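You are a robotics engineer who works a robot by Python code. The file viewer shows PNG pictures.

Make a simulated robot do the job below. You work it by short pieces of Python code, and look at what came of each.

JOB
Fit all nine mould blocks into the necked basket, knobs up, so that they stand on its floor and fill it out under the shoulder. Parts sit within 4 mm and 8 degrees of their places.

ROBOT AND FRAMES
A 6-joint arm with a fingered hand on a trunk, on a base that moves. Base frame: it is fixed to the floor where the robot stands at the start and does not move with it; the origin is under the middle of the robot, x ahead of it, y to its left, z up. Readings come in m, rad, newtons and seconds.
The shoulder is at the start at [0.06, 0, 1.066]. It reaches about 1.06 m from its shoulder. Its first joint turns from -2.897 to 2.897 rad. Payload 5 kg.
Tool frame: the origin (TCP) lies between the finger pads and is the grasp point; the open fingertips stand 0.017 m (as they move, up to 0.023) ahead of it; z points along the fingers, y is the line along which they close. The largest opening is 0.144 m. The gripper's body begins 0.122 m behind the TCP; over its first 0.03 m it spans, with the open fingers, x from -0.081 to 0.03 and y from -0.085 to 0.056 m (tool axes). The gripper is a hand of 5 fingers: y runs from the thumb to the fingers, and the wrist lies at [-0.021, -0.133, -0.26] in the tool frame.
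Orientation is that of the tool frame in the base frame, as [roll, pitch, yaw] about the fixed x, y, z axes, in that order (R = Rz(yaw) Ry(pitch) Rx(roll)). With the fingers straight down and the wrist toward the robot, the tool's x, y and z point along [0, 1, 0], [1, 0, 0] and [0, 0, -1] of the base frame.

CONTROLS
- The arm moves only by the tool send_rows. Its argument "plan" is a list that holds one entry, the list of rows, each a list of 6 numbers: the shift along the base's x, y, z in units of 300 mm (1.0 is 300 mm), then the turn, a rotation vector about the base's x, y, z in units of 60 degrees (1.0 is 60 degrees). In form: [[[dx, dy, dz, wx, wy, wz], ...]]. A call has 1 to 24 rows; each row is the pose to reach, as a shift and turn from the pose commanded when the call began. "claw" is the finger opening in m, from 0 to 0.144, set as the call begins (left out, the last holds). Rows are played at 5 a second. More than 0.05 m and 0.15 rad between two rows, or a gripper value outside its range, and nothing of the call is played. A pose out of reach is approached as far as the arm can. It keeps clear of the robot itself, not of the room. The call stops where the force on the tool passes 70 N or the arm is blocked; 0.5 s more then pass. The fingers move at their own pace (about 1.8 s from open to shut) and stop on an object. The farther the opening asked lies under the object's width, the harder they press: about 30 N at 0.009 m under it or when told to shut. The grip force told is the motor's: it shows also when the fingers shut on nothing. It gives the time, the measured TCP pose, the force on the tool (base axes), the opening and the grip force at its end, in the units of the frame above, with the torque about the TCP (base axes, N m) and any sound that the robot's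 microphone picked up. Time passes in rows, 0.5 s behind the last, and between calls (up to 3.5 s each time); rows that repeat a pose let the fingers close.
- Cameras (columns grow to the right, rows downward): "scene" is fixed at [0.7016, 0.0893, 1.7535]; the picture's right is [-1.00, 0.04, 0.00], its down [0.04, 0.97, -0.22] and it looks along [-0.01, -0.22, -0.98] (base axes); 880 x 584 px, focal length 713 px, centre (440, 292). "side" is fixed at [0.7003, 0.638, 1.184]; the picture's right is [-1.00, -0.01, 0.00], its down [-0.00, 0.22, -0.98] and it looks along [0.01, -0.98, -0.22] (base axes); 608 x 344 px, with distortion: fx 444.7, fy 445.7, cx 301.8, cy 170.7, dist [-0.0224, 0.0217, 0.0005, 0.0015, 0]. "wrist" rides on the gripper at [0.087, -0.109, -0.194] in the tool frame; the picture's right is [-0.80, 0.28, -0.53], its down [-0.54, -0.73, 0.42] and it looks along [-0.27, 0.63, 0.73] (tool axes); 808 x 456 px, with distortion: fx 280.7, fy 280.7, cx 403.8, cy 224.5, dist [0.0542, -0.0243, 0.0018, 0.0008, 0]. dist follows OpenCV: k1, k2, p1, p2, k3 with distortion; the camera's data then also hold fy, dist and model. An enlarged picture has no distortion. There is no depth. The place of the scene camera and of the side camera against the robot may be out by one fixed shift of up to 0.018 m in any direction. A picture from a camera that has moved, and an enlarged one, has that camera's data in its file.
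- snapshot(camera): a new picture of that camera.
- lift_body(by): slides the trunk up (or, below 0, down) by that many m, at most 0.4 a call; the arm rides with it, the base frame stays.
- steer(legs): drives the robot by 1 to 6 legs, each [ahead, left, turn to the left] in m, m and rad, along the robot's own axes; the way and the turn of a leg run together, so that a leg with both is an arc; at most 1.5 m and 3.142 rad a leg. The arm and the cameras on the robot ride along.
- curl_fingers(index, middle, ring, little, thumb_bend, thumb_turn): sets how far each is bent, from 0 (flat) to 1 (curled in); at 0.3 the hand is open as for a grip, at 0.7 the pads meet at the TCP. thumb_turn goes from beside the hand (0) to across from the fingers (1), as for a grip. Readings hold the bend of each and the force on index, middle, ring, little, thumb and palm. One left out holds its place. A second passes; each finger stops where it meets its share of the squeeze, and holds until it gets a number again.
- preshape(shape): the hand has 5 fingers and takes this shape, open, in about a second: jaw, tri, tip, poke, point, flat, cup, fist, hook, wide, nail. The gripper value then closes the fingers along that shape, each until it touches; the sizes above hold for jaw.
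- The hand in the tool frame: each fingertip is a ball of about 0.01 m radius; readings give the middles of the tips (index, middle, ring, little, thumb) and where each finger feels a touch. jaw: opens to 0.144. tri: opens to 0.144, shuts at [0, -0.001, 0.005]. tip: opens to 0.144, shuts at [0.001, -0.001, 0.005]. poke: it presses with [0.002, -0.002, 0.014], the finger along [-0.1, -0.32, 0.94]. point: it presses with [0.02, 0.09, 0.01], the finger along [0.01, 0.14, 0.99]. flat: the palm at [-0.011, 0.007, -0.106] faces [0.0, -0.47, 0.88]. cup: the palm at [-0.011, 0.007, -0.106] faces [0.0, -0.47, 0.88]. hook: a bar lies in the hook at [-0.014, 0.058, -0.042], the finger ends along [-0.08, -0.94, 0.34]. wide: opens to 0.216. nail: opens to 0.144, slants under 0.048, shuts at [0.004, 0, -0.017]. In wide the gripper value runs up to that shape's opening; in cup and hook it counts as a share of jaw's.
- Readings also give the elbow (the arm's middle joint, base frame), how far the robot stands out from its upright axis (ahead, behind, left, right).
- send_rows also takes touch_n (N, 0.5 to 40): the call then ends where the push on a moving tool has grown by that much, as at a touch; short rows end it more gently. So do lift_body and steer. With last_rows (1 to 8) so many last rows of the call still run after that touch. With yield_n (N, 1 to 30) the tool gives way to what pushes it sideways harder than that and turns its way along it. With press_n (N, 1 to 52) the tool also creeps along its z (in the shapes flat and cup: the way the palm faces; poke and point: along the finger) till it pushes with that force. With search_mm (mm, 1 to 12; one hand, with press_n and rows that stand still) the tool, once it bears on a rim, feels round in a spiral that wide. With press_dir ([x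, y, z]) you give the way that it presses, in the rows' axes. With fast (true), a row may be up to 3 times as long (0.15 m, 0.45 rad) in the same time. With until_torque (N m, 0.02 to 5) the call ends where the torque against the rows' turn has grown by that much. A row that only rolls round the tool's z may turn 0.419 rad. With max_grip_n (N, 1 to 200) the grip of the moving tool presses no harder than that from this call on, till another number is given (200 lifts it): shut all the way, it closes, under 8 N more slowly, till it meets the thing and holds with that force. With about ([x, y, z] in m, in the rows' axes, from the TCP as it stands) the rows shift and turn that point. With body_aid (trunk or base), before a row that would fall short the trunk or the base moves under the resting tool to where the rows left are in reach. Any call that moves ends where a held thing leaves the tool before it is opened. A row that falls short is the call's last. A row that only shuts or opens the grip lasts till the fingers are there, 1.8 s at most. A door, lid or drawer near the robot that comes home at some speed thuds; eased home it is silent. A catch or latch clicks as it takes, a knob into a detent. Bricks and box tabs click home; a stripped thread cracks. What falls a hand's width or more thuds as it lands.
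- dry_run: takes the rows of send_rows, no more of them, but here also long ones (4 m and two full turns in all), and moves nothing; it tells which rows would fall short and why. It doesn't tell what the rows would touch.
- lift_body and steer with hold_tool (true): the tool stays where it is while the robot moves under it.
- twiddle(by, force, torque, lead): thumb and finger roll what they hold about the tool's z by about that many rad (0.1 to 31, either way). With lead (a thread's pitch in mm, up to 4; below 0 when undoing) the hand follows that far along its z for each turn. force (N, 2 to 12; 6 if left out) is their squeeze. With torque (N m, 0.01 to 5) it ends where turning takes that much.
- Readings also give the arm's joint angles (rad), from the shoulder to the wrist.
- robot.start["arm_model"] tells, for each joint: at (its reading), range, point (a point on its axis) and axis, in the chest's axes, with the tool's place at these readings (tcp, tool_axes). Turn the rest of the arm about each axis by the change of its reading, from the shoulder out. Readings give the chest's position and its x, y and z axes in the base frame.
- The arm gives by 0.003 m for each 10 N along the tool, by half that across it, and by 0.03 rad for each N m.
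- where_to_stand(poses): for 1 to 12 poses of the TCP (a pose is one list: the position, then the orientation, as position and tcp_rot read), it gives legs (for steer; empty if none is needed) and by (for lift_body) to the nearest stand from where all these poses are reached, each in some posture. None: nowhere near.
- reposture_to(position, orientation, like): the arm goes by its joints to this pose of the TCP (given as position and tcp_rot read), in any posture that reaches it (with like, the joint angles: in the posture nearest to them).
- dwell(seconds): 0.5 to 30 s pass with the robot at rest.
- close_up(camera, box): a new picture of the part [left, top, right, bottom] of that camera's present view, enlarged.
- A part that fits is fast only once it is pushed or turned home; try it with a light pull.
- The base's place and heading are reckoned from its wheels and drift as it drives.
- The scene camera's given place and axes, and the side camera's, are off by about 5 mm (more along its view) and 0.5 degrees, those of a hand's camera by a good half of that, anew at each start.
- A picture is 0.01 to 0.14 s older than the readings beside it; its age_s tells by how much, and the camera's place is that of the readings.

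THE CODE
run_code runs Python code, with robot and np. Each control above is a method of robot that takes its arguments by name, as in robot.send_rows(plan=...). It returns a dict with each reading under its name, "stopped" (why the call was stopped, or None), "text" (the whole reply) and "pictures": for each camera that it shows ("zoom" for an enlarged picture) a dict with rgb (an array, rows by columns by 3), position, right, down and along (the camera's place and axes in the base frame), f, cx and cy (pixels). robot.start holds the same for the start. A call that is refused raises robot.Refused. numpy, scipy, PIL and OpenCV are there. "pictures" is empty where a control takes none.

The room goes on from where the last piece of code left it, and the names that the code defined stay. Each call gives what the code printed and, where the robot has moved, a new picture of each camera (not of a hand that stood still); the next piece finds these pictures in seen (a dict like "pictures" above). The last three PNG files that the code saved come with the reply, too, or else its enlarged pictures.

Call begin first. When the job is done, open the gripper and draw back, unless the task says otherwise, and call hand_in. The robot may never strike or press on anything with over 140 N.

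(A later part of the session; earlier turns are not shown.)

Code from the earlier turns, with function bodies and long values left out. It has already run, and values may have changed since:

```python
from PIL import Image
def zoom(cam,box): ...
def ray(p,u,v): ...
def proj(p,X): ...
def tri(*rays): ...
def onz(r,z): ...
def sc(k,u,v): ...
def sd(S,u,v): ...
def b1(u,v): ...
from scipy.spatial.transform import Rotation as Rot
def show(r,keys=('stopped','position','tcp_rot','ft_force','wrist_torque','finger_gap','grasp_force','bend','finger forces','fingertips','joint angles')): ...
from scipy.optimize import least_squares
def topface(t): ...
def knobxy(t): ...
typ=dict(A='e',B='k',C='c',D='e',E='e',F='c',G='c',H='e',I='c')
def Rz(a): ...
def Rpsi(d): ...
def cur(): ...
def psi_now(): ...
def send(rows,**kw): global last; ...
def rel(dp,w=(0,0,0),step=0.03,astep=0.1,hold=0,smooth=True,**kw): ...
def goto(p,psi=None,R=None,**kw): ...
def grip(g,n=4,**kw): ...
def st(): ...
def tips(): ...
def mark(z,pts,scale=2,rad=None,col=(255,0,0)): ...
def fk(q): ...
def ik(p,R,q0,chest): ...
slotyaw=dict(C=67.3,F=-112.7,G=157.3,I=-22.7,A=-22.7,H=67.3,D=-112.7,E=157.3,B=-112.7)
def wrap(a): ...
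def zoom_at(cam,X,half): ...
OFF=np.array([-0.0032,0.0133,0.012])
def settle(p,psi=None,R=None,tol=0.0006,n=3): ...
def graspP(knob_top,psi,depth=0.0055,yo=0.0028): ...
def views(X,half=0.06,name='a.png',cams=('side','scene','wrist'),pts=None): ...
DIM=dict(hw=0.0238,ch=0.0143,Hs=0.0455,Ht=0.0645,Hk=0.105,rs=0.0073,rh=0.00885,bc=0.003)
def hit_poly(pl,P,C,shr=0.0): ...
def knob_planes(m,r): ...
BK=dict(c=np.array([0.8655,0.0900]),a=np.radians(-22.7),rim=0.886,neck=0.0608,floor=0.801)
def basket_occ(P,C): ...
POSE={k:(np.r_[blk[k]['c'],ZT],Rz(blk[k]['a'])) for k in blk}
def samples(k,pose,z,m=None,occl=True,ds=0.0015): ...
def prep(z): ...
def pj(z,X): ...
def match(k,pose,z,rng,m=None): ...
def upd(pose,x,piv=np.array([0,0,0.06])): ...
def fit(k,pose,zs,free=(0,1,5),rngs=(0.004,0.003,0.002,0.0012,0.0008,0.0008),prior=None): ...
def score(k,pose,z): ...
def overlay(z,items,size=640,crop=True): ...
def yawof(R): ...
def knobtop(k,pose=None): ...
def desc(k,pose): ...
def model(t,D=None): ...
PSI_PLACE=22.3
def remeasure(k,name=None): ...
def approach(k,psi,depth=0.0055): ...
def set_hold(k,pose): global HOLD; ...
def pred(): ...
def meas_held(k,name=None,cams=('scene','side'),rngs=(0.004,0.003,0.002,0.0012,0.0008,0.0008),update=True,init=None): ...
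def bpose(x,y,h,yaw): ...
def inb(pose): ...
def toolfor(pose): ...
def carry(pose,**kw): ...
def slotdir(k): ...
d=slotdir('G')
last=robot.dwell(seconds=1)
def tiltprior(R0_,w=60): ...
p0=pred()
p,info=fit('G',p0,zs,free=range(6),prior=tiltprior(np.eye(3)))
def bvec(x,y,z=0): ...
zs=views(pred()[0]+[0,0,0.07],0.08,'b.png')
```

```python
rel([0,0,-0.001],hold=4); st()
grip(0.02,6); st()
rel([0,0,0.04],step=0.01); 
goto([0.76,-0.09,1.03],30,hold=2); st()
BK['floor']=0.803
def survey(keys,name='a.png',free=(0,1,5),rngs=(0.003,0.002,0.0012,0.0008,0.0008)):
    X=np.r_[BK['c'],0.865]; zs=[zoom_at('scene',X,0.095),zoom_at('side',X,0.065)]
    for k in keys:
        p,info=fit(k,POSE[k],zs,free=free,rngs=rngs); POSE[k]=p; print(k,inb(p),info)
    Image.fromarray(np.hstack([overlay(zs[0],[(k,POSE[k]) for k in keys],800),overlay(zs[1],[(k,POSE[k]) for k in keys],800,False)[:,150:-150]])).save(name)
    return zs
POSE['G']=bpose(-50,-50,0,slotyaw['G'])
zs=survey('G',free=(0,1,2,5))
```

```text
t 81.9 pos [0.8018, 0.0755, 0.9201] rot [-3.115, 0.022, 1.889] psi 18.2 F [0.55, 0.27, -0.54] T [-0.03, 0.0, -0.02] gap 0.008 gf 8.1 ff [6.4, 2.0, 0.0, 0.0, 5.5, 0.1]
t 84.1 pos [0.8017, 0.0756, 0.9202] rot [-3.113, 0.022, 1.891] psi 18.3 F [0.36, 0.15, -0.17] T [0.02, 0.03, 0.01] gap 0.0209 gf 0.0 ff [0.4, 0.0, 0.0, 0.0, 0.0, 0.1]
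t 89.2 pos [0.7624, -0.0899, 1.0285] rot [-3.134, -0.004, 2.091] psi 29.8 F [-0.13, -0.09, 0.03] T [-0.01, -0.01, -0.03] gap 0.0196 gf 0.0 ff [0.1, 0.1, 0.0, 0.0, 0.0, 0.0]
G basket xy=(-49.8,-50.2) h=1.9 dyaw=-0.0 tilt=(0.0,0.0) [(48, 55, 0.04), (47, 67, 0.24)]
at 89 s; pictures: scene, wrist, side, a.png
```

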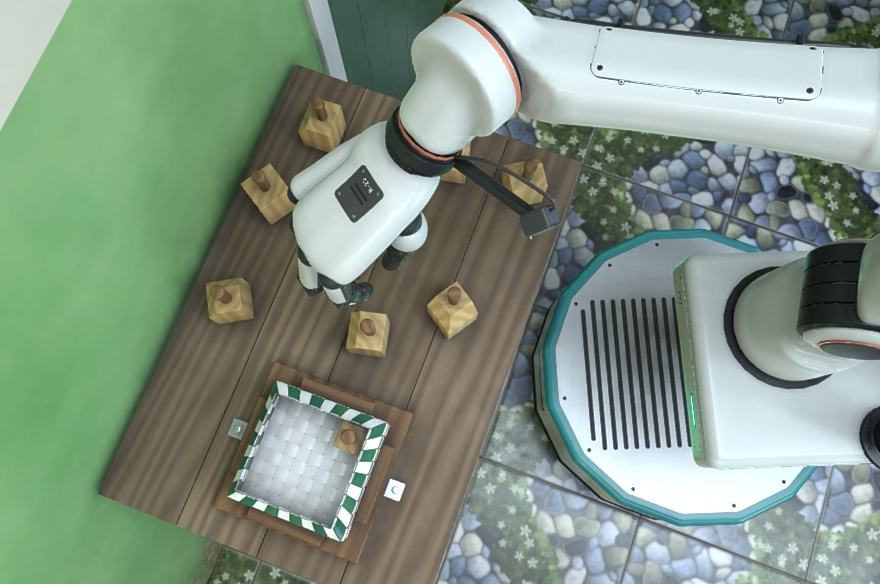

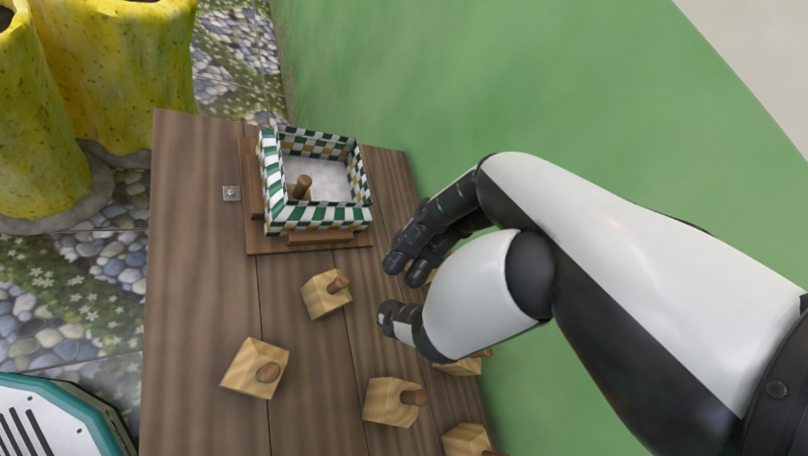

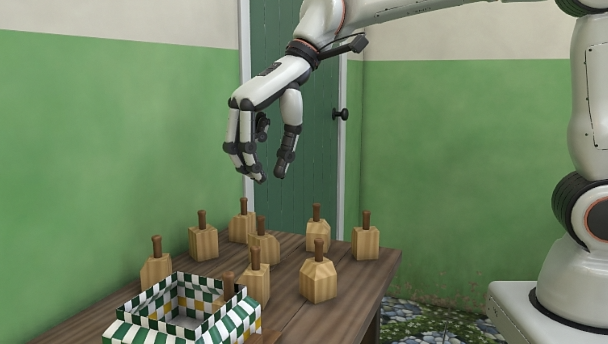

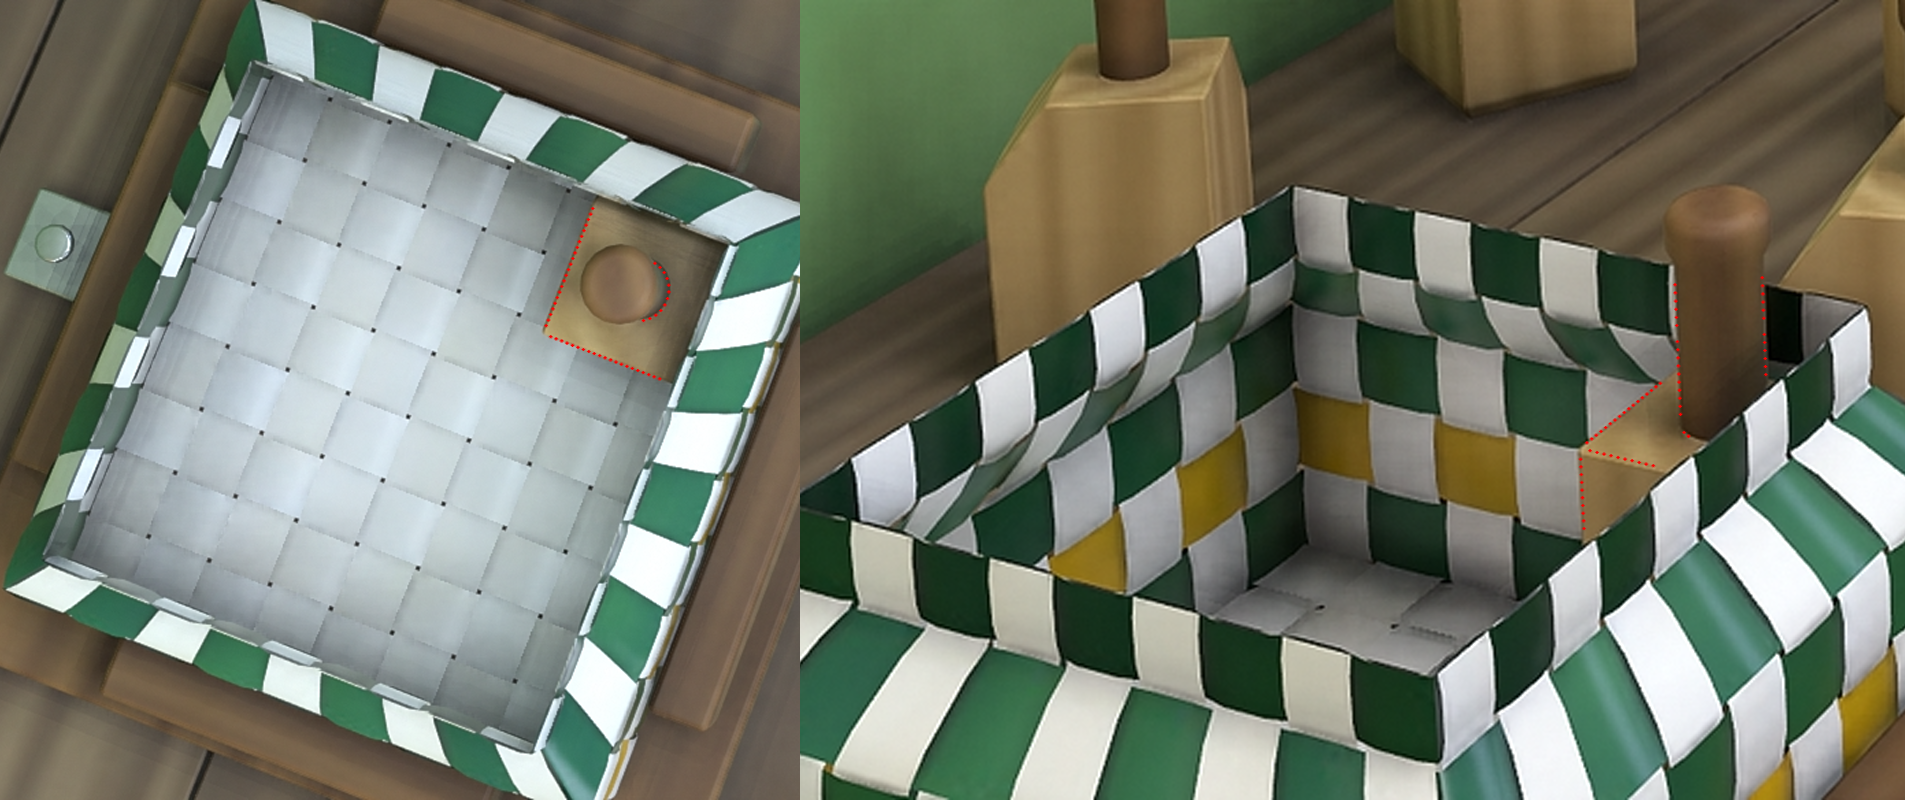

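```python
BK['floor']=0.8048
CAL=[]
def wrist_zoom(X,half,snap=None):
    p=snap or robot.snapshot(camera='wrist')['pictures']['wrist']
    if np.dot(X-p['position'],p['along'])<0.1: return None
    u,v=proj(p,X)[0]; h,w=p['rgb'].shape[:2]
    s=max(half*p['f']/np.dot(X-p['position'],p['along']),h/12); sw=s*w/h
    if not(25<u<w-25 and 25<v<h-25): return None
    box=[max(0,u-sw),max(0,v-s),min(w,u+sw),min(h,v+s)]
    return zoom('wrist',[int(round(b)) for b in box])
def collect():
    snap=robot.snapshot(camera='wrist')['pictures']['wrist']; got=[]
    for k in POSE:
        X=POSE[k][0]+[0,0,0.05]+OFF; u,v=proj(snap,X)[0]
        if u>385 and 150<v<370 or np.linalg.norm(X-snap['position'])>0.5: continue
        z=wrist_zoom(X,0.07,snap)
        if z is not None: CAL.append((k,z,len(set(c[2] for c in CAL if c[3]!=last['clock'])),last['clock'])); got.append(k)
    print(last['clock'],got)
collect()
for p_,ps in [([0.80,-0.10,0.965],10),([0.74,-0.17,0.97],60),([0.80,-0.14,0.98],-35),([0.80,-0.28,0.97],20),([0.85,0.0,0.97],22),([0.85,0.09,1.0],22),([0.70,-0.06,0.99],75)]:
    goto(p_,ps,hold=3); collect()
```

```text
89.2 ['E', 'G', 'H', 'I']
91.3 ['A', 'E', 'G', 'H']
94.6 ['B', 'E', 'G', 'H', 'I']
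100.9 ['C', 'F', 'G', 'H']
105.0 ['E', 'F', 'G', 'H', 'I']
109.6 ['G', 'H']
111.7 ['G']
115.2 ['I']
at 115 s; pictures: scene, wrist, side, 176_zoom.png, 179_zoom.png, 182_zoom.png
```

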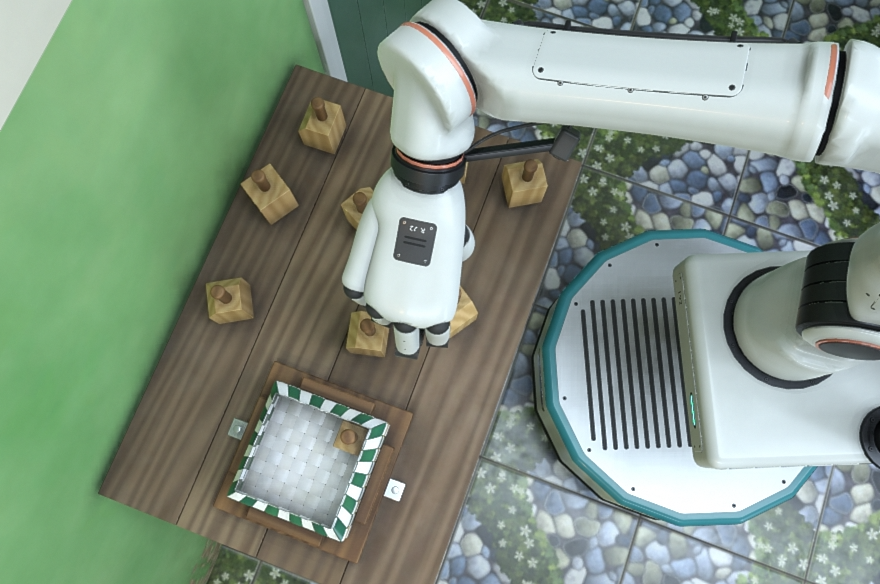

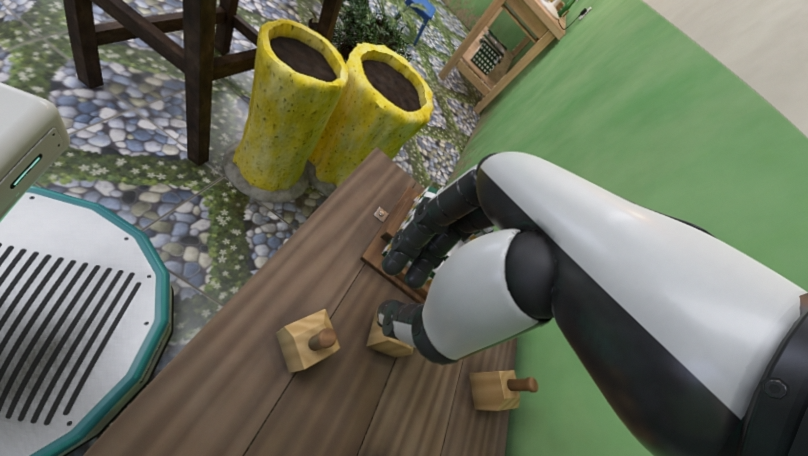

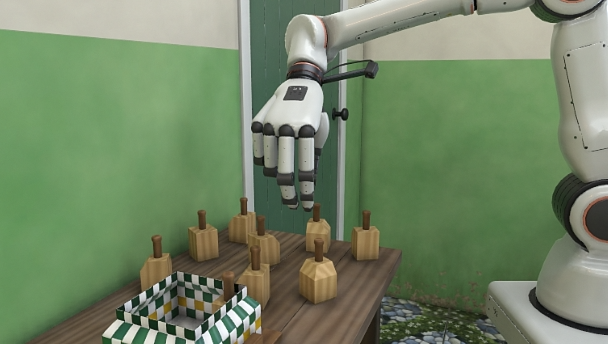

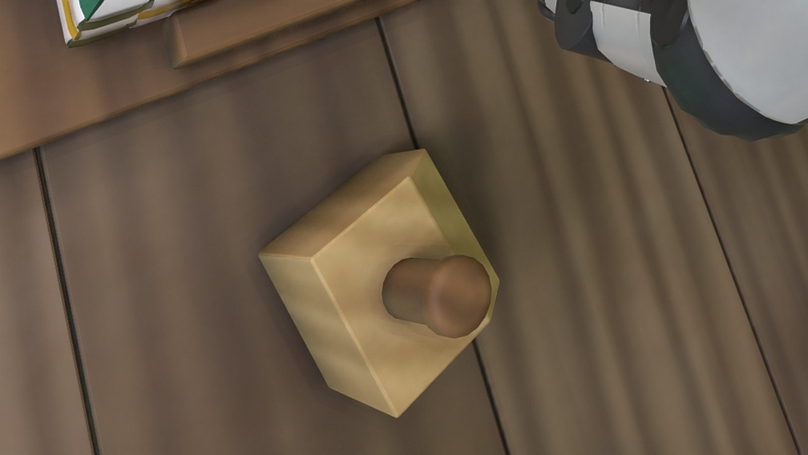

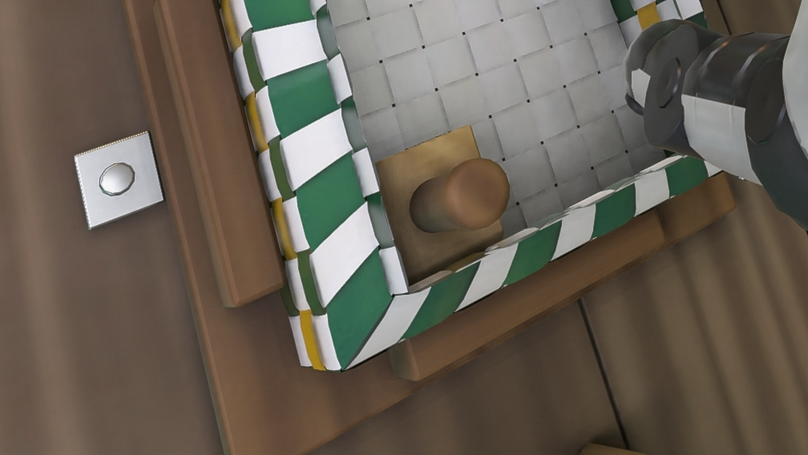

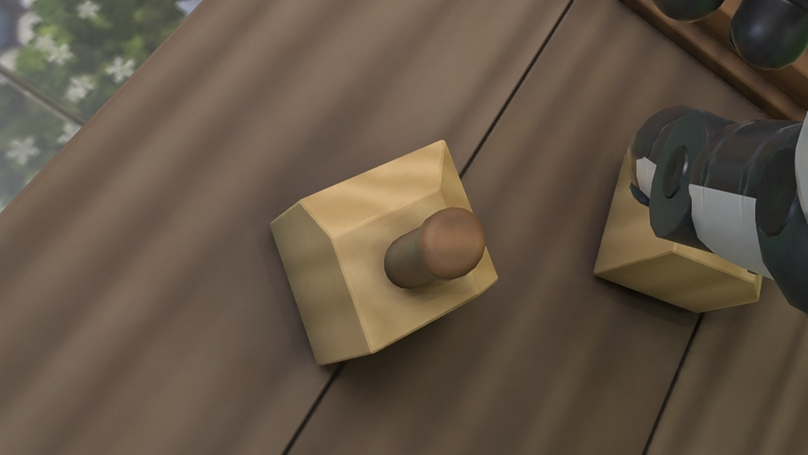

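```python
C0=np.array([0.82,-0.05,0.88]); CX=np.zeros(12)
def r2s(X,x=None):
    x=CX if x is None else x
    return Rot.from_rotvec(x[9:12]).as_matrix()@(X-OFF-x[6:9]-C0)+C0
def wz(z,x=None):
    x=CX if x is None else x
    Rc=np.array([z['right'],z['down'],z['along']]).T
    U,_,Vt=np.linalg.svd(Rc);Rc=U@Vt
    Rs=Rot.from_rotvec(x[9:12]).as_matrix(); R=Rs@Rc@Rot.from_rotvec(x[3:6]).as_matrix()
    prep(z); o=dict(z); o.update(position=r2s(z['position']+Rc@x[:3],x),right=R[:,0],down=R[:,1],along=R[:,2]); return o
for rg in (0.007,0.006,0.005,0.004,0.003,0.002,0.0015,0.001):
    M=[]
    for k,z,_,t in CAL:
        m=match(k,POSE[k],wz(z),rg)
        if m is not None and len(m['P'])>15: m['X']=m['P']@POSE[k][1].T+POSE[k][0]; m['z0']=z; m['k']=(k,t); M.append(m)
    def res(x,raw=False):
        o=[((pj(wz(m['z0'],x),m['X'])-m['q'])*m['n']).sum(1)/m['sc']*1e3 for m in M]
        if raw: return o
        e=np.concatenate(o); w=np.concatenate([m['w'] for m in M]); c=rg*1e3/2.5
        return np.r_[np.sign(e)*np.sqrt(w)*c*np.sqrt(np.log1p((e/c)**2)),x[:3]*300,x[3:6]*150,x[6:9]*600,x[9:]*100]
    CX=least_squares(res,CX,x_scale=[1e-3]*3+[3e-3]*3+[1e-3]*3+[3e-3]*3).x
    print(rg,(CX*1e3).round(1),np.median(np.abs(np.concatenate(res(CX,True)))))
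for m,e in zip(M,res(CX,True)): print(m['k'],len(e),m['tot'],np.median(np.abs(e)).round(2),end=' | ')
ims=[overlay(wz(z),[(k,POSE[k])],320) for k,z,_,t in CAL][:24]
while len(ims)<24: ims.append(ims[0]*0)
Image.fromarray(np.vstack([np.hstack(ims[6*i:6*i+6]) for i in range(4)])).save('a.png')
```

```text
0.007 [ 3.  -5.5 -2.8 -0.6 -6.3 -1.3  0.8  0.8  2.5  1.8 -4.5 -4.6] 0.47439973178649375
0.006 [ 4.  -5.9 -3.6 -0.1 -7.6 -1.   0.8  0.8  3.6  0.9 -4.3 -5.4] 0.42446641709547484
0.005 [ 3.9 -5.9 -3.6 -0.1 -7.5 -1.1  0.8  0.8  3.4  1.1 -4.3 -5.4] 0.4158122260236102
0.004 [ 3.7 -5.8 -3.3 -0.3 -7.5 -1.3  0.8  0.8  3.1  1.5 -4.3 -5.4] 0.4023993816778601
0.003 [ 3.4 -5.7 -2.9 -0.6 -7.6 -1.5  0.8  0.8  2.4  2.1 -4.8 -5.4] 0.38375258798683065
0.002 [ 3.1 -5.7 -2.2 -1.7 -8.1 -1.9  0.8  0.8  1.5  3.2 -5.9 -5.4] 0.36693079490043634
0.0015 [ 2.9 -5.7 -1.8 -2.5 -8.4 -2.3  0.8  0.8  0.9  4.1 -6.9 -5.4] 0.33882661585199025
0.001 [ 3.  -5.9 -1.2 -4.2 -9.8 -2.9  0.7  0.8  0.1  5.6 -9.7 -5.7] 0.3035771094179928
('E', 89.2) 285 289 0.2 | ('G', 89.2) 47 47 0.37 | ('H', 89.2) 334 340 0.26 | ('I', 89.2) 330 369 0.31 | ('A', 91.3) 318 318 0.26 | ('E', 91.3) 359 363 0.27 | ('G', 91.3) 50 50 0.31 | ('H', 91.3) 278 278 0.17 | ('B', 94.6) 257 333 0.35 | ('E', 94.6) 304 345 0.38 | ('G', 94.6) 32 36 0.42 | ('H', 94.6) 340 344 0.39 | ('I', 94.6) 341 341 0.34 | ('C', 100.9) 237 312 0.58 | ('F', 100.9) 290 342 0.44 | ('G', 100.9) 43 55 0.33 | ('H', 100.9) 301 351 0.42 | ('E', 105.0) 324 344 0.31 | ('F', 105.0) 339 339 0.23 | ('G', 105.0) 41 41 0.46 | ('H', 105.0) 350 353 0.31 | ('I', 105.0) 334 335 0.22 | ('G', 109.6) 38 49 0.55 | ('H', 109.6) 262 334 0.55 | ('G', 111.7) 40 53 0.12 | ('I', 115.2) 291 298 0.25 |
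at 115 s; pictures: a.png
```

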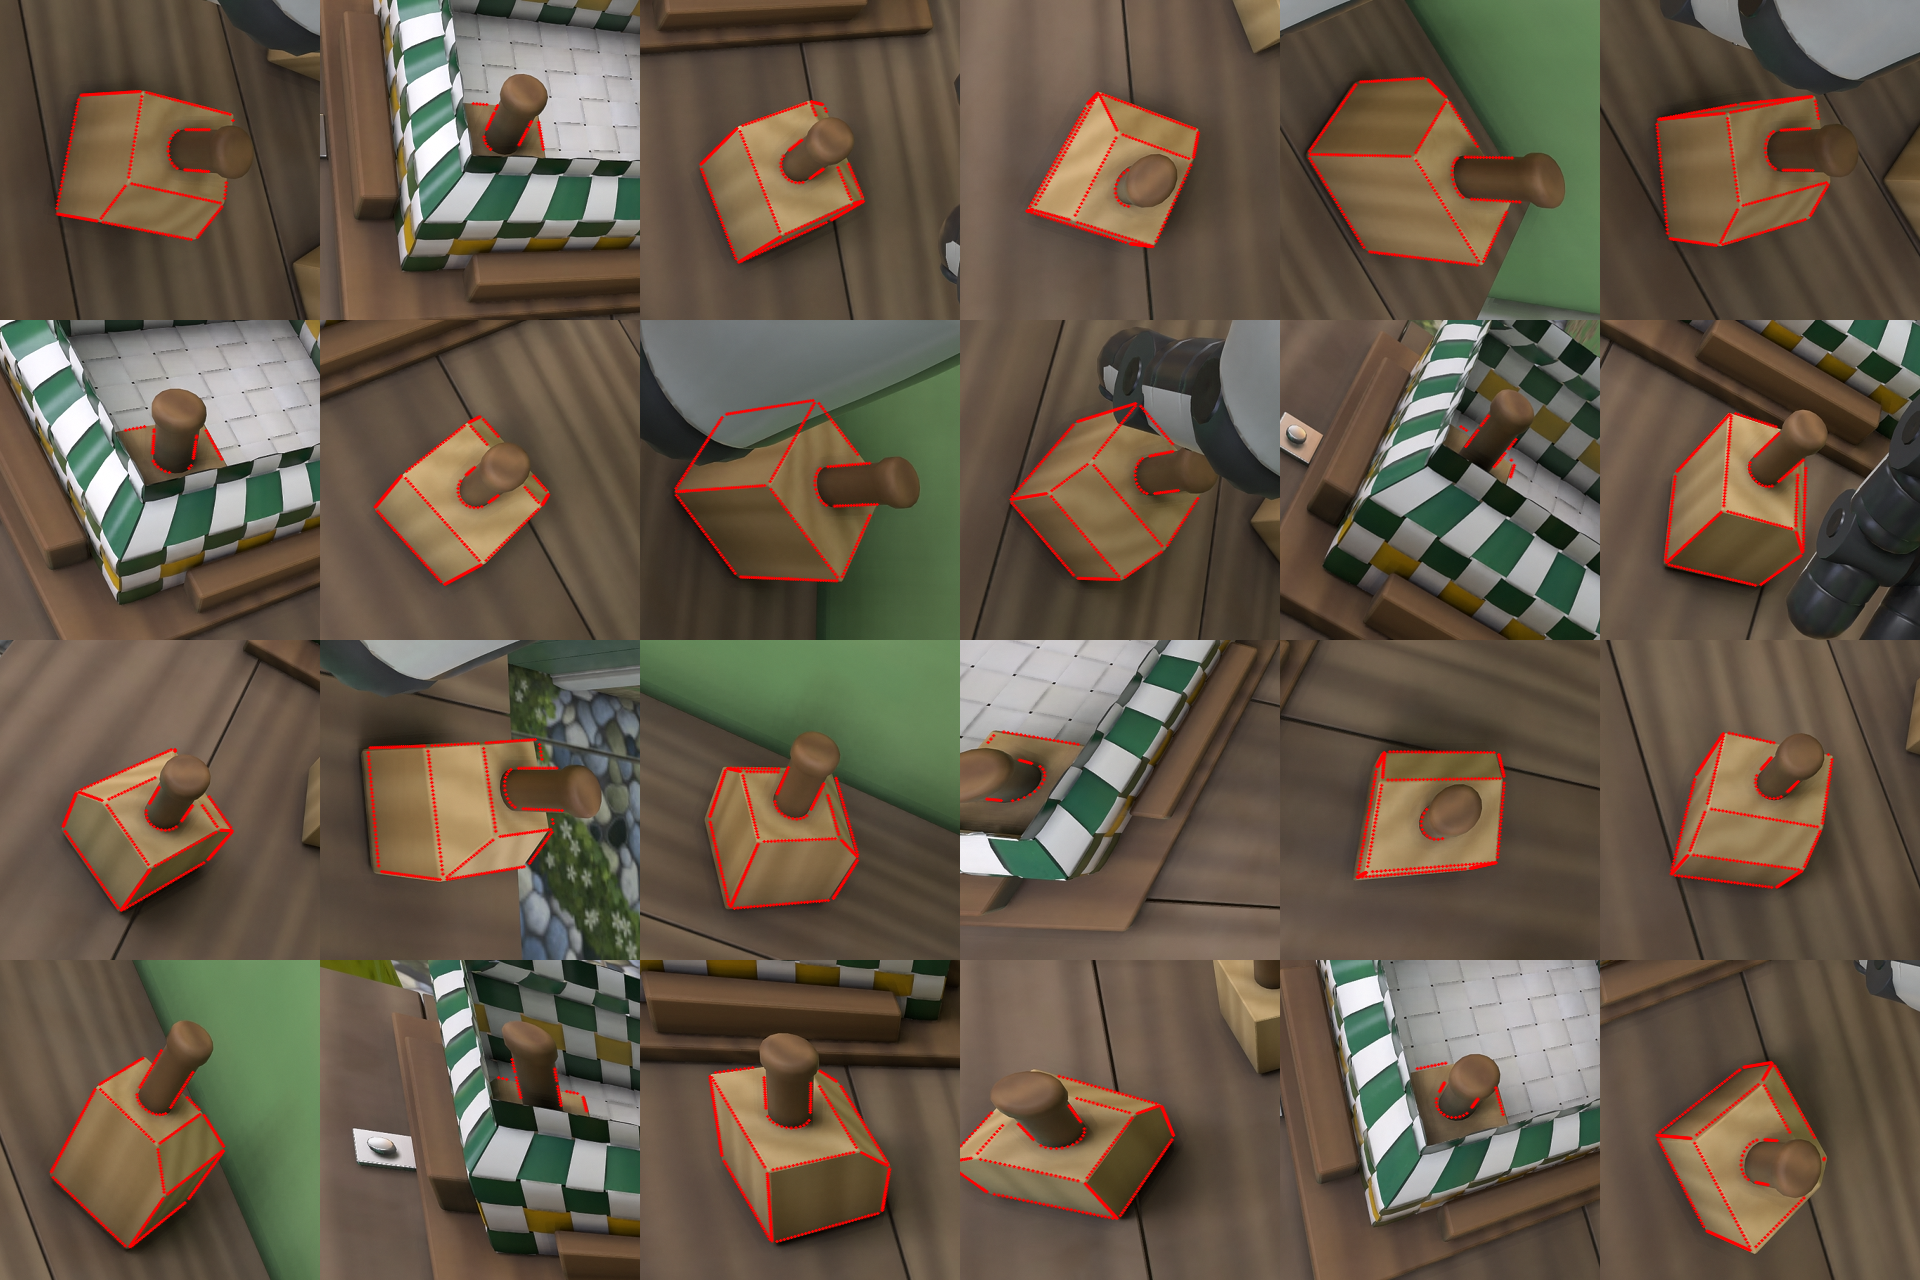

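```python
for rg in (0.003,0.002,0.0015):
    M=[]
    for k,z,_,t in CAL:
        m=match(k,POSE[k],wz(z),rg)
        if m is not None and len(m['P'])>15: m['X']=m['P']@POSE[k][1].T+POSE[k][0]; m['z0']=z; m['k']=(k,t); M.append(m)
    def res(x,raw=False):
        o=[((pj(wz(m['z0'],x),m['X'])-m['q'])*m['n']).sum(1)/m['sc']*1e3 for m in M]
        if raw: return o
        e=np.concatenate(o); w=np.concatenate([m['w'] for m in M]); c=rg*1e3/2.5
        return np.r_[np.sign(e)*np.sqrt(w)*c*np.sqrt(np.log1p((e/c)**2)),x[:3]*300,x[3:6]*150,x[6:8]*600,x[8]*10000,(x[9]-0.0035)*5000,x[10]*5000,x[11]*100]
    CX=least_squares(res,CX,x_scale=[1e-3]*3+[3e-3]*3+[1e-3]*3+[3e-3]*3).x
    print(rg,(CX*1e3).round(1),np.median(np.abs(np.concatenate(res(CX,True)))))
RS=Rot.from_rotvec(CX[9:12]).as_matrix()
def s2r(X): return RS.T@(X-C0)+C0+OFF+CX[6:9]
for X in ([0.87,-0.22,0.89],[0.865,0.09,0.9],[0.676,-0.105,0.89],[0.57,-0.27,0.89]): print(s2r(np.array(X))-X)
def graspP(knob_top,psi,depth=0.0065,yo=0.003):
    return s2r(np.array(knob_top))-Rpsi(psi)@np.array([0.0003,yo,0.005])-[0,0,depth]
def set_hold(k,pose):
    global HOLD
    p,R=cur(); HOLD=(R.T@(s2r(pose[0])-p),R.T@RS.T@pose[1]); POSE[k]=pose
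def pred():
    p,R=cur(); return r2s(p+R@HOLD[0]),RS@R@HOLD[1]
def toolfor(pose):
    R=RS.T@pose[1]@HOLD[1].T; return s2r(pose[0])-R@HOLD[0],R
def allviews(X,half=0.065,cams=('scene','side','wrist')):
    zs=[]
    for c in cams:
        if c=='wrist':
            z=wrist_zoom(s2r(X),half)
            if z is not None: zs.append(wz(z))
        else: zs.append(zoom_at(c,X,half))
    return zs
def remeasure(k,name=None):
    zs=allviews(POSE[k][0]+[0,0,0.05])
    p,info=fit(k,POSE[k],zs,free=(0,1,5),rngs=(0.003,0.002,0.0012,0.0008)); print(desc(k,p),info,'moved mm %.1f'%(1e3*np.linalg.norm(p[0]-POSE[k][0])))
    if name: Image.fromarray(np.hstack([overlay(z_,[(k,p)]) for z_ in zs])).save(name)
    return p,info
def meas_held(k,name=None,cams=('scene','side','wrist'),rngs=(0.004,0.003,0.002,0.0012,0.0008,0.0008),update=True,tw=10):
    p0=pred(); zs=allviews(p0[0]+[0,0,0.05],0.07,cams)
    p,info=fit(k,p0,zs,free=range(6),rngs=rngs,prior=tiltprior(p0[1],tw)); print(desc(k,p),info,'vs pred mm',(1e3*(knobtop(k,p)-knobtop(k,p0))).round(1)); print('   ',inb(p))
    if name: Image.fromarray(np.hstack([overlay(z_,[(k,p)]) for z_ in zs])).save(name)
    if update: set_hold(k,p)
    return p,info
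def approach(k,psi,depth=0.0065):
    tg=graspP(knobtop(k),psi,depth)
    p0,_=cur()
    if p0[2]<0.96: goto([p0[0],p0[1],0.975])
    goto(tg+[0,0,0.065],psi,hold=1,claw=0.032)
    goto(tg+[0,0,0.025],psi,hold=2)
    p,info=remeasure(k)
    if np.linalg.norm(p[0]-POSE[k][0])>0.0015 or sum(i[0] for i in info)<200: print('CHECK: block not where expected'); return None
    goto(tg,psi,step=0.01,hold=2)
    e=tg-cur()[0]
    if np.linalg.norm(e)>0.001: rel(e*0.7,hold=2)
    st(); print('target',tg)
    return tg
k='I'; psi=PSI_PLACE-wrap(slotyaw[k]-yawof(POSE[k][1])); print(psi)
tg=approach(k,psi)
p,info=remeasure(k,'a.png')
```

```text
0.003 [ 1.1 -4.2 -1.6  0.8 -4.7 -1.4  0.6  0.9  0.   3.4 -0.3 -4.7] 0.40692240867335705
0.002 [ 1.2 -4.2 -1.6  0.9 -4.7 -1.4  0.6  0.9  0.   3.5 -0.2 -4.6] 0.3898696058451511
0.0015 [ 1.1 -4.1 -1.6  1.  -4.6 -1.4  0.6  0.9  0.   3.5 -0.1 -4.6] 0.3534699562437342
[-0.0018  0.0145  0.0126]
[-0.0033  0.0145  0.0115]
[-0.0024  0.0136  0.0122]
[-0.0016  0.0131  0.0128]
78.65907458764157
I t=[ 0.6778 -0.0951  0.7892] yaw=33.7 tilt=(0.0,0.0) knob=[ 0.6761 -0.104   0.8942] [(102, 356, 0.12), (301, 371, 0.18), (165, 303, 0.27)] moved mm 0.1
t 120.0 pos [0.6744, -0.0943, 0.9052] rot [-3.139, -0.004, 2.944] psi 78.7 F [0.19, -0.05, -0.27] T [0.01, 0.02, 0.02] gap 0.0314 gf 0.1 ff [0.0, 0.0, 0.0, 0.1, 0.0, 0.1]
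target [ 0.6734 -0.0935  0.9049]
I t=[ 0.6778 -0.095   0.7892] yaw=33.5 tilt=(0.0,0.0) knob=[ 0.676  -0.1038  0.8942] [(92, 356, 0.16), (282, 371, 0.17), (121, 303, 0.37)] moved mm 0.3
at 120 s; pictures: scene, wrist, side, a.png
```

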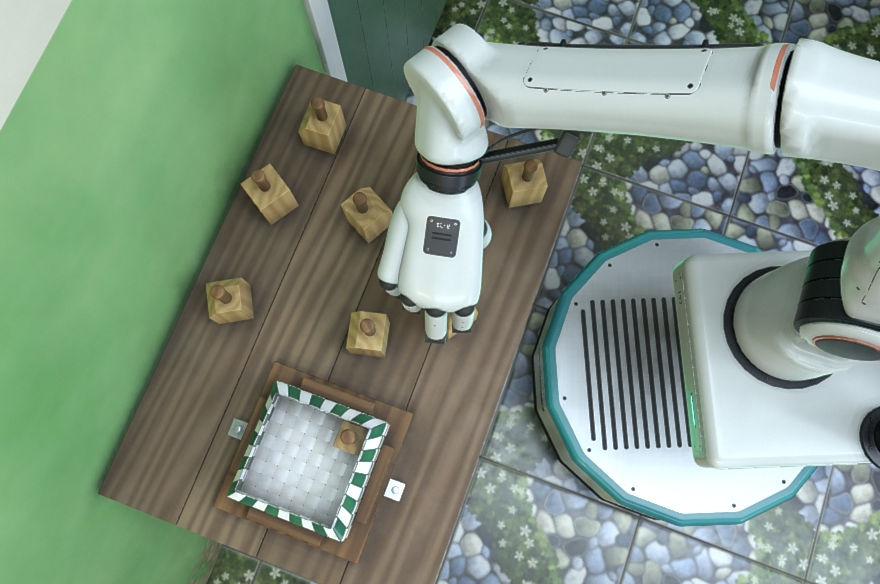

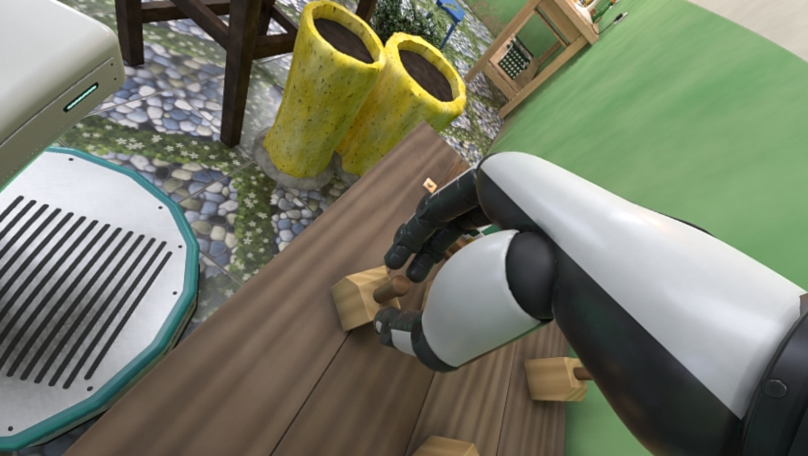

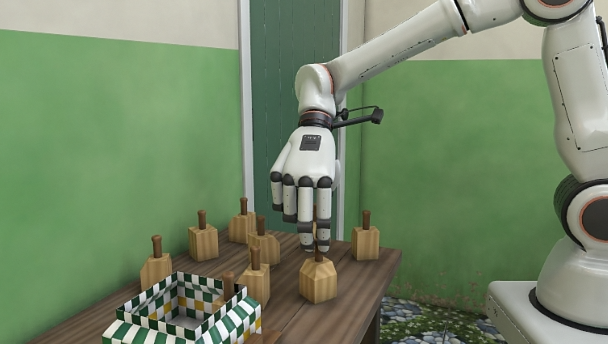

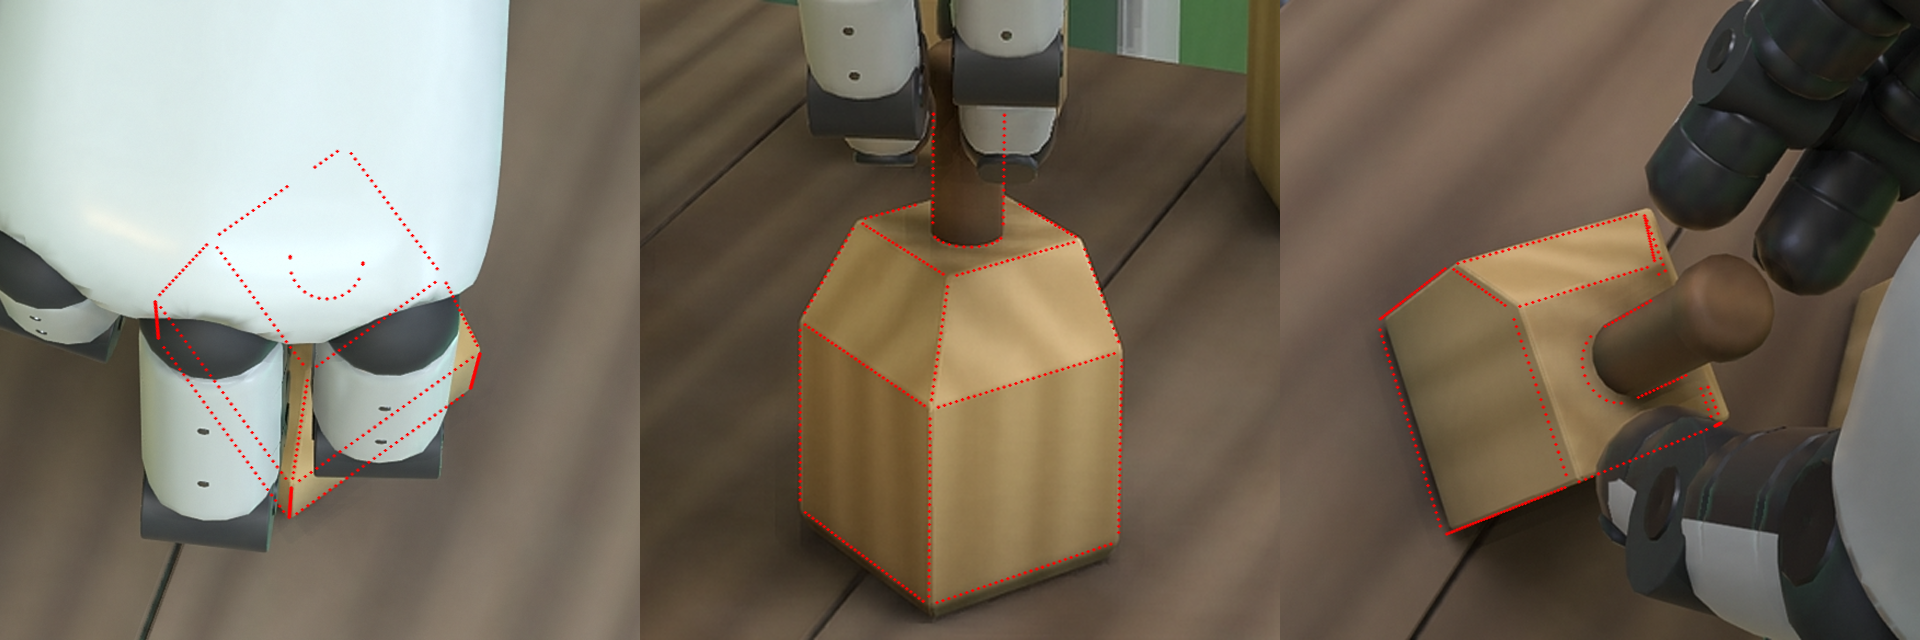

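```python
def close_lift(k,h=0.012):
    grip(0.0,9,max_grip_n=8); st(); print(last['touch'])
    set_hold(k,POSE[k]); p,info=meas_held(k,cams=('scene','side'),tw=40)
    rel([0,0,h],step=0.005,hold=2); st()
    return last['finger_gap']>0.003 and last['grasp_force']>4
ok=close_lift('I')
if ok:
    rel([0,0,0.12],step=0.025)
    goto([0.86,-0.07,1.04],PSI_PLACE,step=0.025,astep=0.08,hold=3); st()
    p,info=meas_held('I',cams=('scene','side'))
    zs=allviews(p[0]+[0,0,.05]); Image.fromarray(np.hstack([overlay(z_,[('I',p)]) for z_ in zs])).save('a.png')
```

```text
t 123.0 pos [0.6744, -0.0943, 0.9049] rot [-3.137, -0.004, 2.944] psi 78.7 F [0.13, -0.04, -0.02] T [-0.03, 0.0, 0.01] gap 0.0083 gf 8.0 ff [4.1, 4.5, 0.0, 0.0, 6.6, 0.0]
[[0.0049, 0.0075, 0.0063], [-0.0083, 0.0093, 0.0059], None, None, [-0.0019, -0.0068, 0.0051]]
I t=[ 0.6798 -0.0975  0.7896] yaw=31.7 tilt=(0.5,-0.2) knob=[ 0.6787 -0.1066  0.8946] [(100, 357, 0.1), (254, 372, 0.17)] vs pred mm [ 2.6 -2.5  0.3]
    basket xy=(-98.6,-244.4) h=-15.2 dyaw=-35.6 tilt=(0.6,0.0)
t 124.5 pos [0.6755, -0.0923, 0.9151] rot [-3.137, -0.004, 2.944] psi 78.7 F [-0.4, 0.03, -0.16] T [-0.01, -0.02, -0.03] gap 0.0083 gf 8.3 ff [4.1, 4.4, 0.0, 0.1, 6.7, 0.1]
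t 132.1 pos [0.8593, -0.0707, 1.0398] rot [3.137, 0.006, 1.963] psi 22.5 F [0.17, -0.03, -0.88] T [0.01, -0.02, 0.02] gap 0.0083 gf 8.2 ff [4.0, 4.4, 0.0, 0.1, 6.5, 0.0]
I t=[ 0.8735 -0.082   0.9253] yaw=-25.0 tilt=(0.5,-1.1) knob=[ 0.8659 -0.087   1.0303] [(227, 365, 0.15), (257, 340, 0.17)] vs pred mm [ 2.1 -0.5  0.7]
    basket xy=(74.0,-155.3) h=120.5 dyaw=-2.3 tilt=(0.9,-0.8)
at 132 s; pictures: scene, wrist, side, a.png
```

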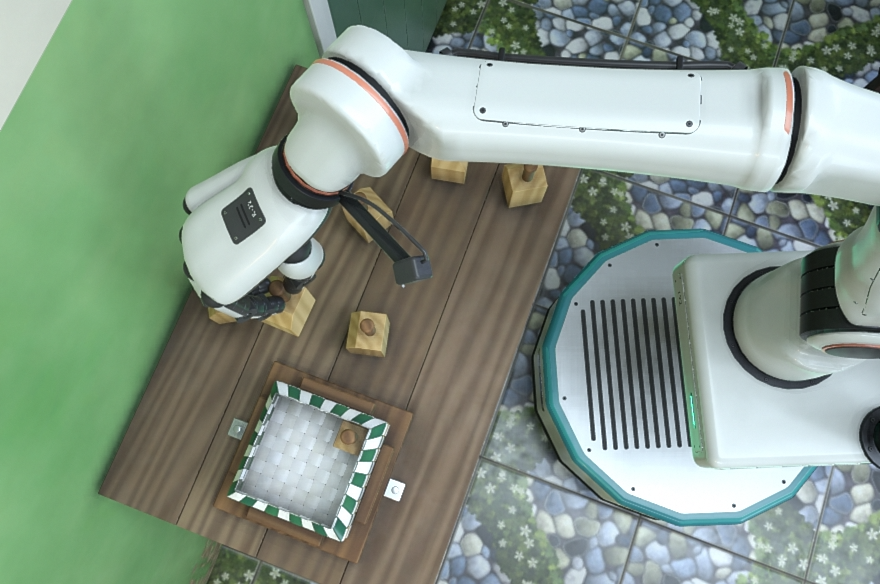

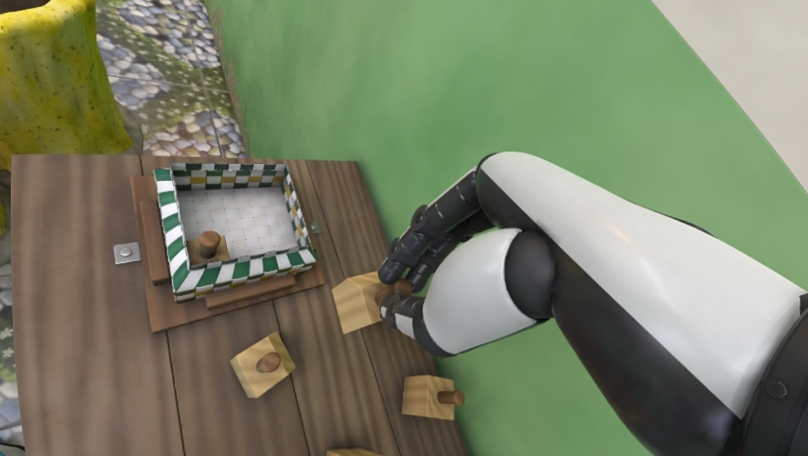

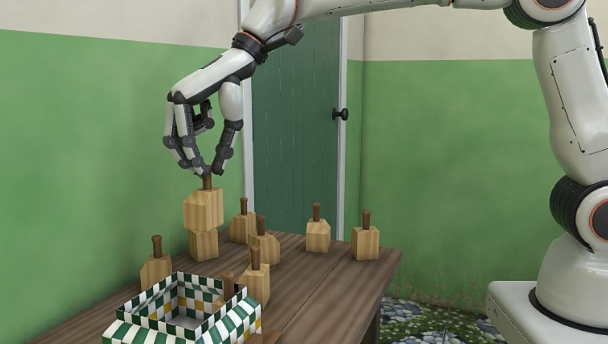

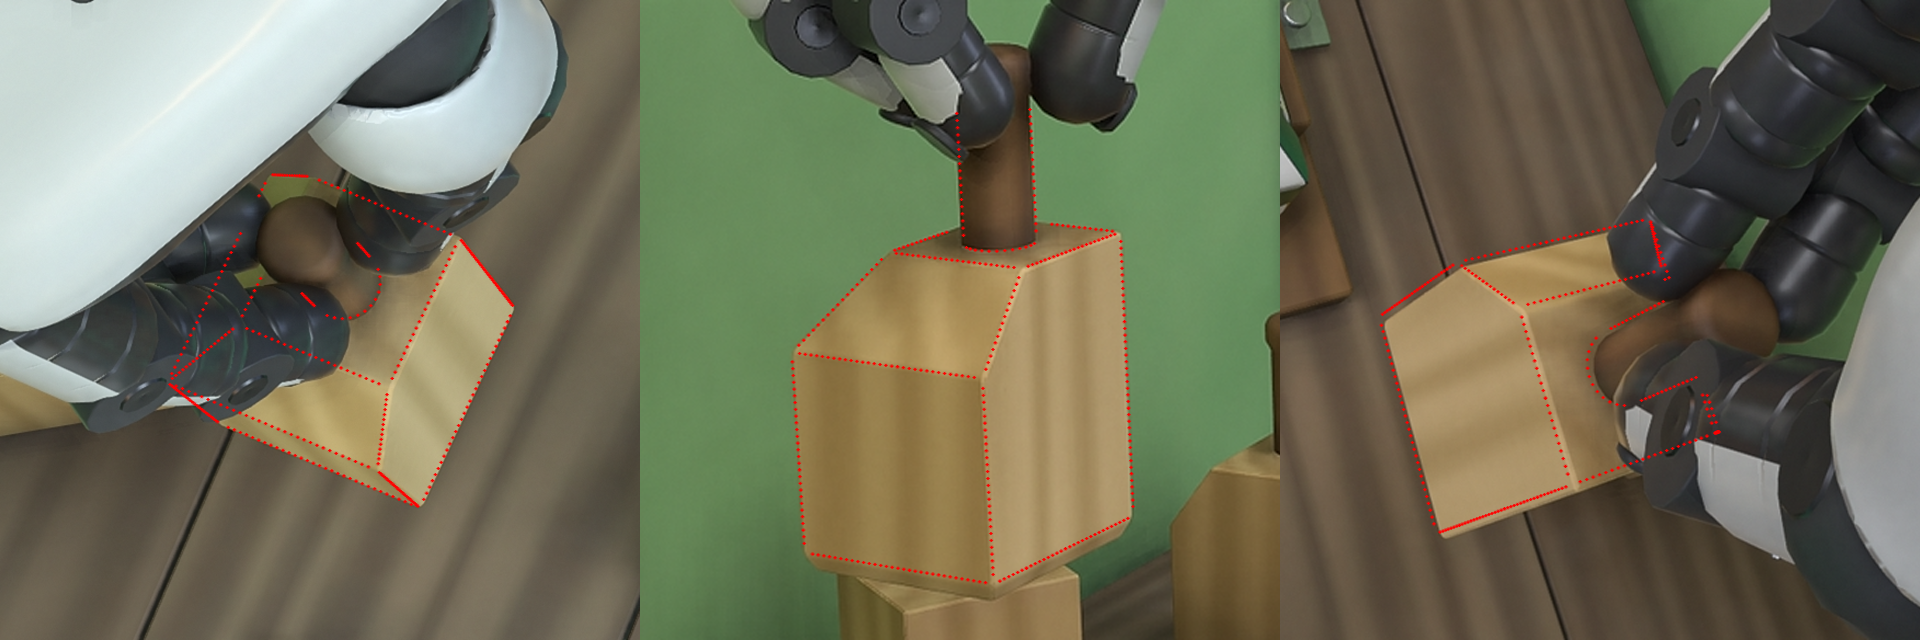

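```python
def meas_held(k,name=None,cams=('scene','side'),rngs=(0.003,0.002,0.0012,0.0008,0.0008),update=True,tw=10,pw=0):
    p0=pred(); zs=allviews(p0[0]+[0,0,0.05],0.07,cams); k0=knobtop(k,p0); kl=np.r_[model(typ[k])['kn'],DIM['Hk']]
    pri=lambda t,R: np.r_[(R[:2,2]-p0[1][:2,2])*tw,(t+R@kl-k0)*pw]
    p,info=fit(k,p0,zs,free=range(6),rngs=rngs,prior=pri); print(k,inb(p),info,'knob vs pred mm',(1e3*(knobtop(k,p)-k0)).round(1))
    if name: Image.fromarray(np.hstack([overlay(z_,[(k,p)]) for z_ in zs])).save(name)
    if update: set_hold(k,p)
    return p,info
d=slotdir(k);print(d)
carry(bpose(*(d*30),112,slotyaw[k]),step=0.025,hold=3); st()
p,info=meas_held(k,'a.png',tw=30,pw=300)
carry(bpose(*(d*30),90,slotyaw[k]),step=0.015)
carry(bpose(*(d*30),3,slotyaw[k]),step=0.015,hold=4); st(); print(inb(pred()))
p,info=meas_held(k,'b.png',tw=60,pw=500,update=False)
```

```text
[1. 1.]
t 135.5 pos [0.8873, 0.1188, 1.0293] rot [3.135, 0.021, 1.998] psi 24.5 F [0.33, 0.25, -0.61] T [0.02, -0.01, 0.02] gap 0.0063 gf 8.2 ff [3.8, 5.5, 0.1, 0.1, 6.8, 0.0]
I basket xy=(27.4,33.5) h=110.1 dyaw=-0.1 tilt=(0.4,-1.7) [(40, 365, 0.11), (262, 340, 0.1)] knob vs pred mm [-0.4  1.  -0.8]
t 139.4 pos [0.8896, 0.1189, 0.9232] rot [-3.129, 0.043, 2.007] psi 25.0 F [-0.21, 0.08, -1.01] T [0.0, 0.0, 0.0] gap 0.0063 gf 8.2 ff [3.8, 5.4, 0.1, 0.0, 6.8, 0.0]
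basket xy=(29.6,31.9) h=3.8 dyaw=0.3 tilt=(0.3,-0.1)
I basket xy=(30.1,29.4) h=1.3 dyaw=-0.3 tilt=(0.4,0.3) [(11, 364, 0.31), (93, 108, 0.11)] knob vs pred mm [ 0.  -1.9 -2.4]
at 139 s; pictures: scene, wrist, side, a.png, b.png
```

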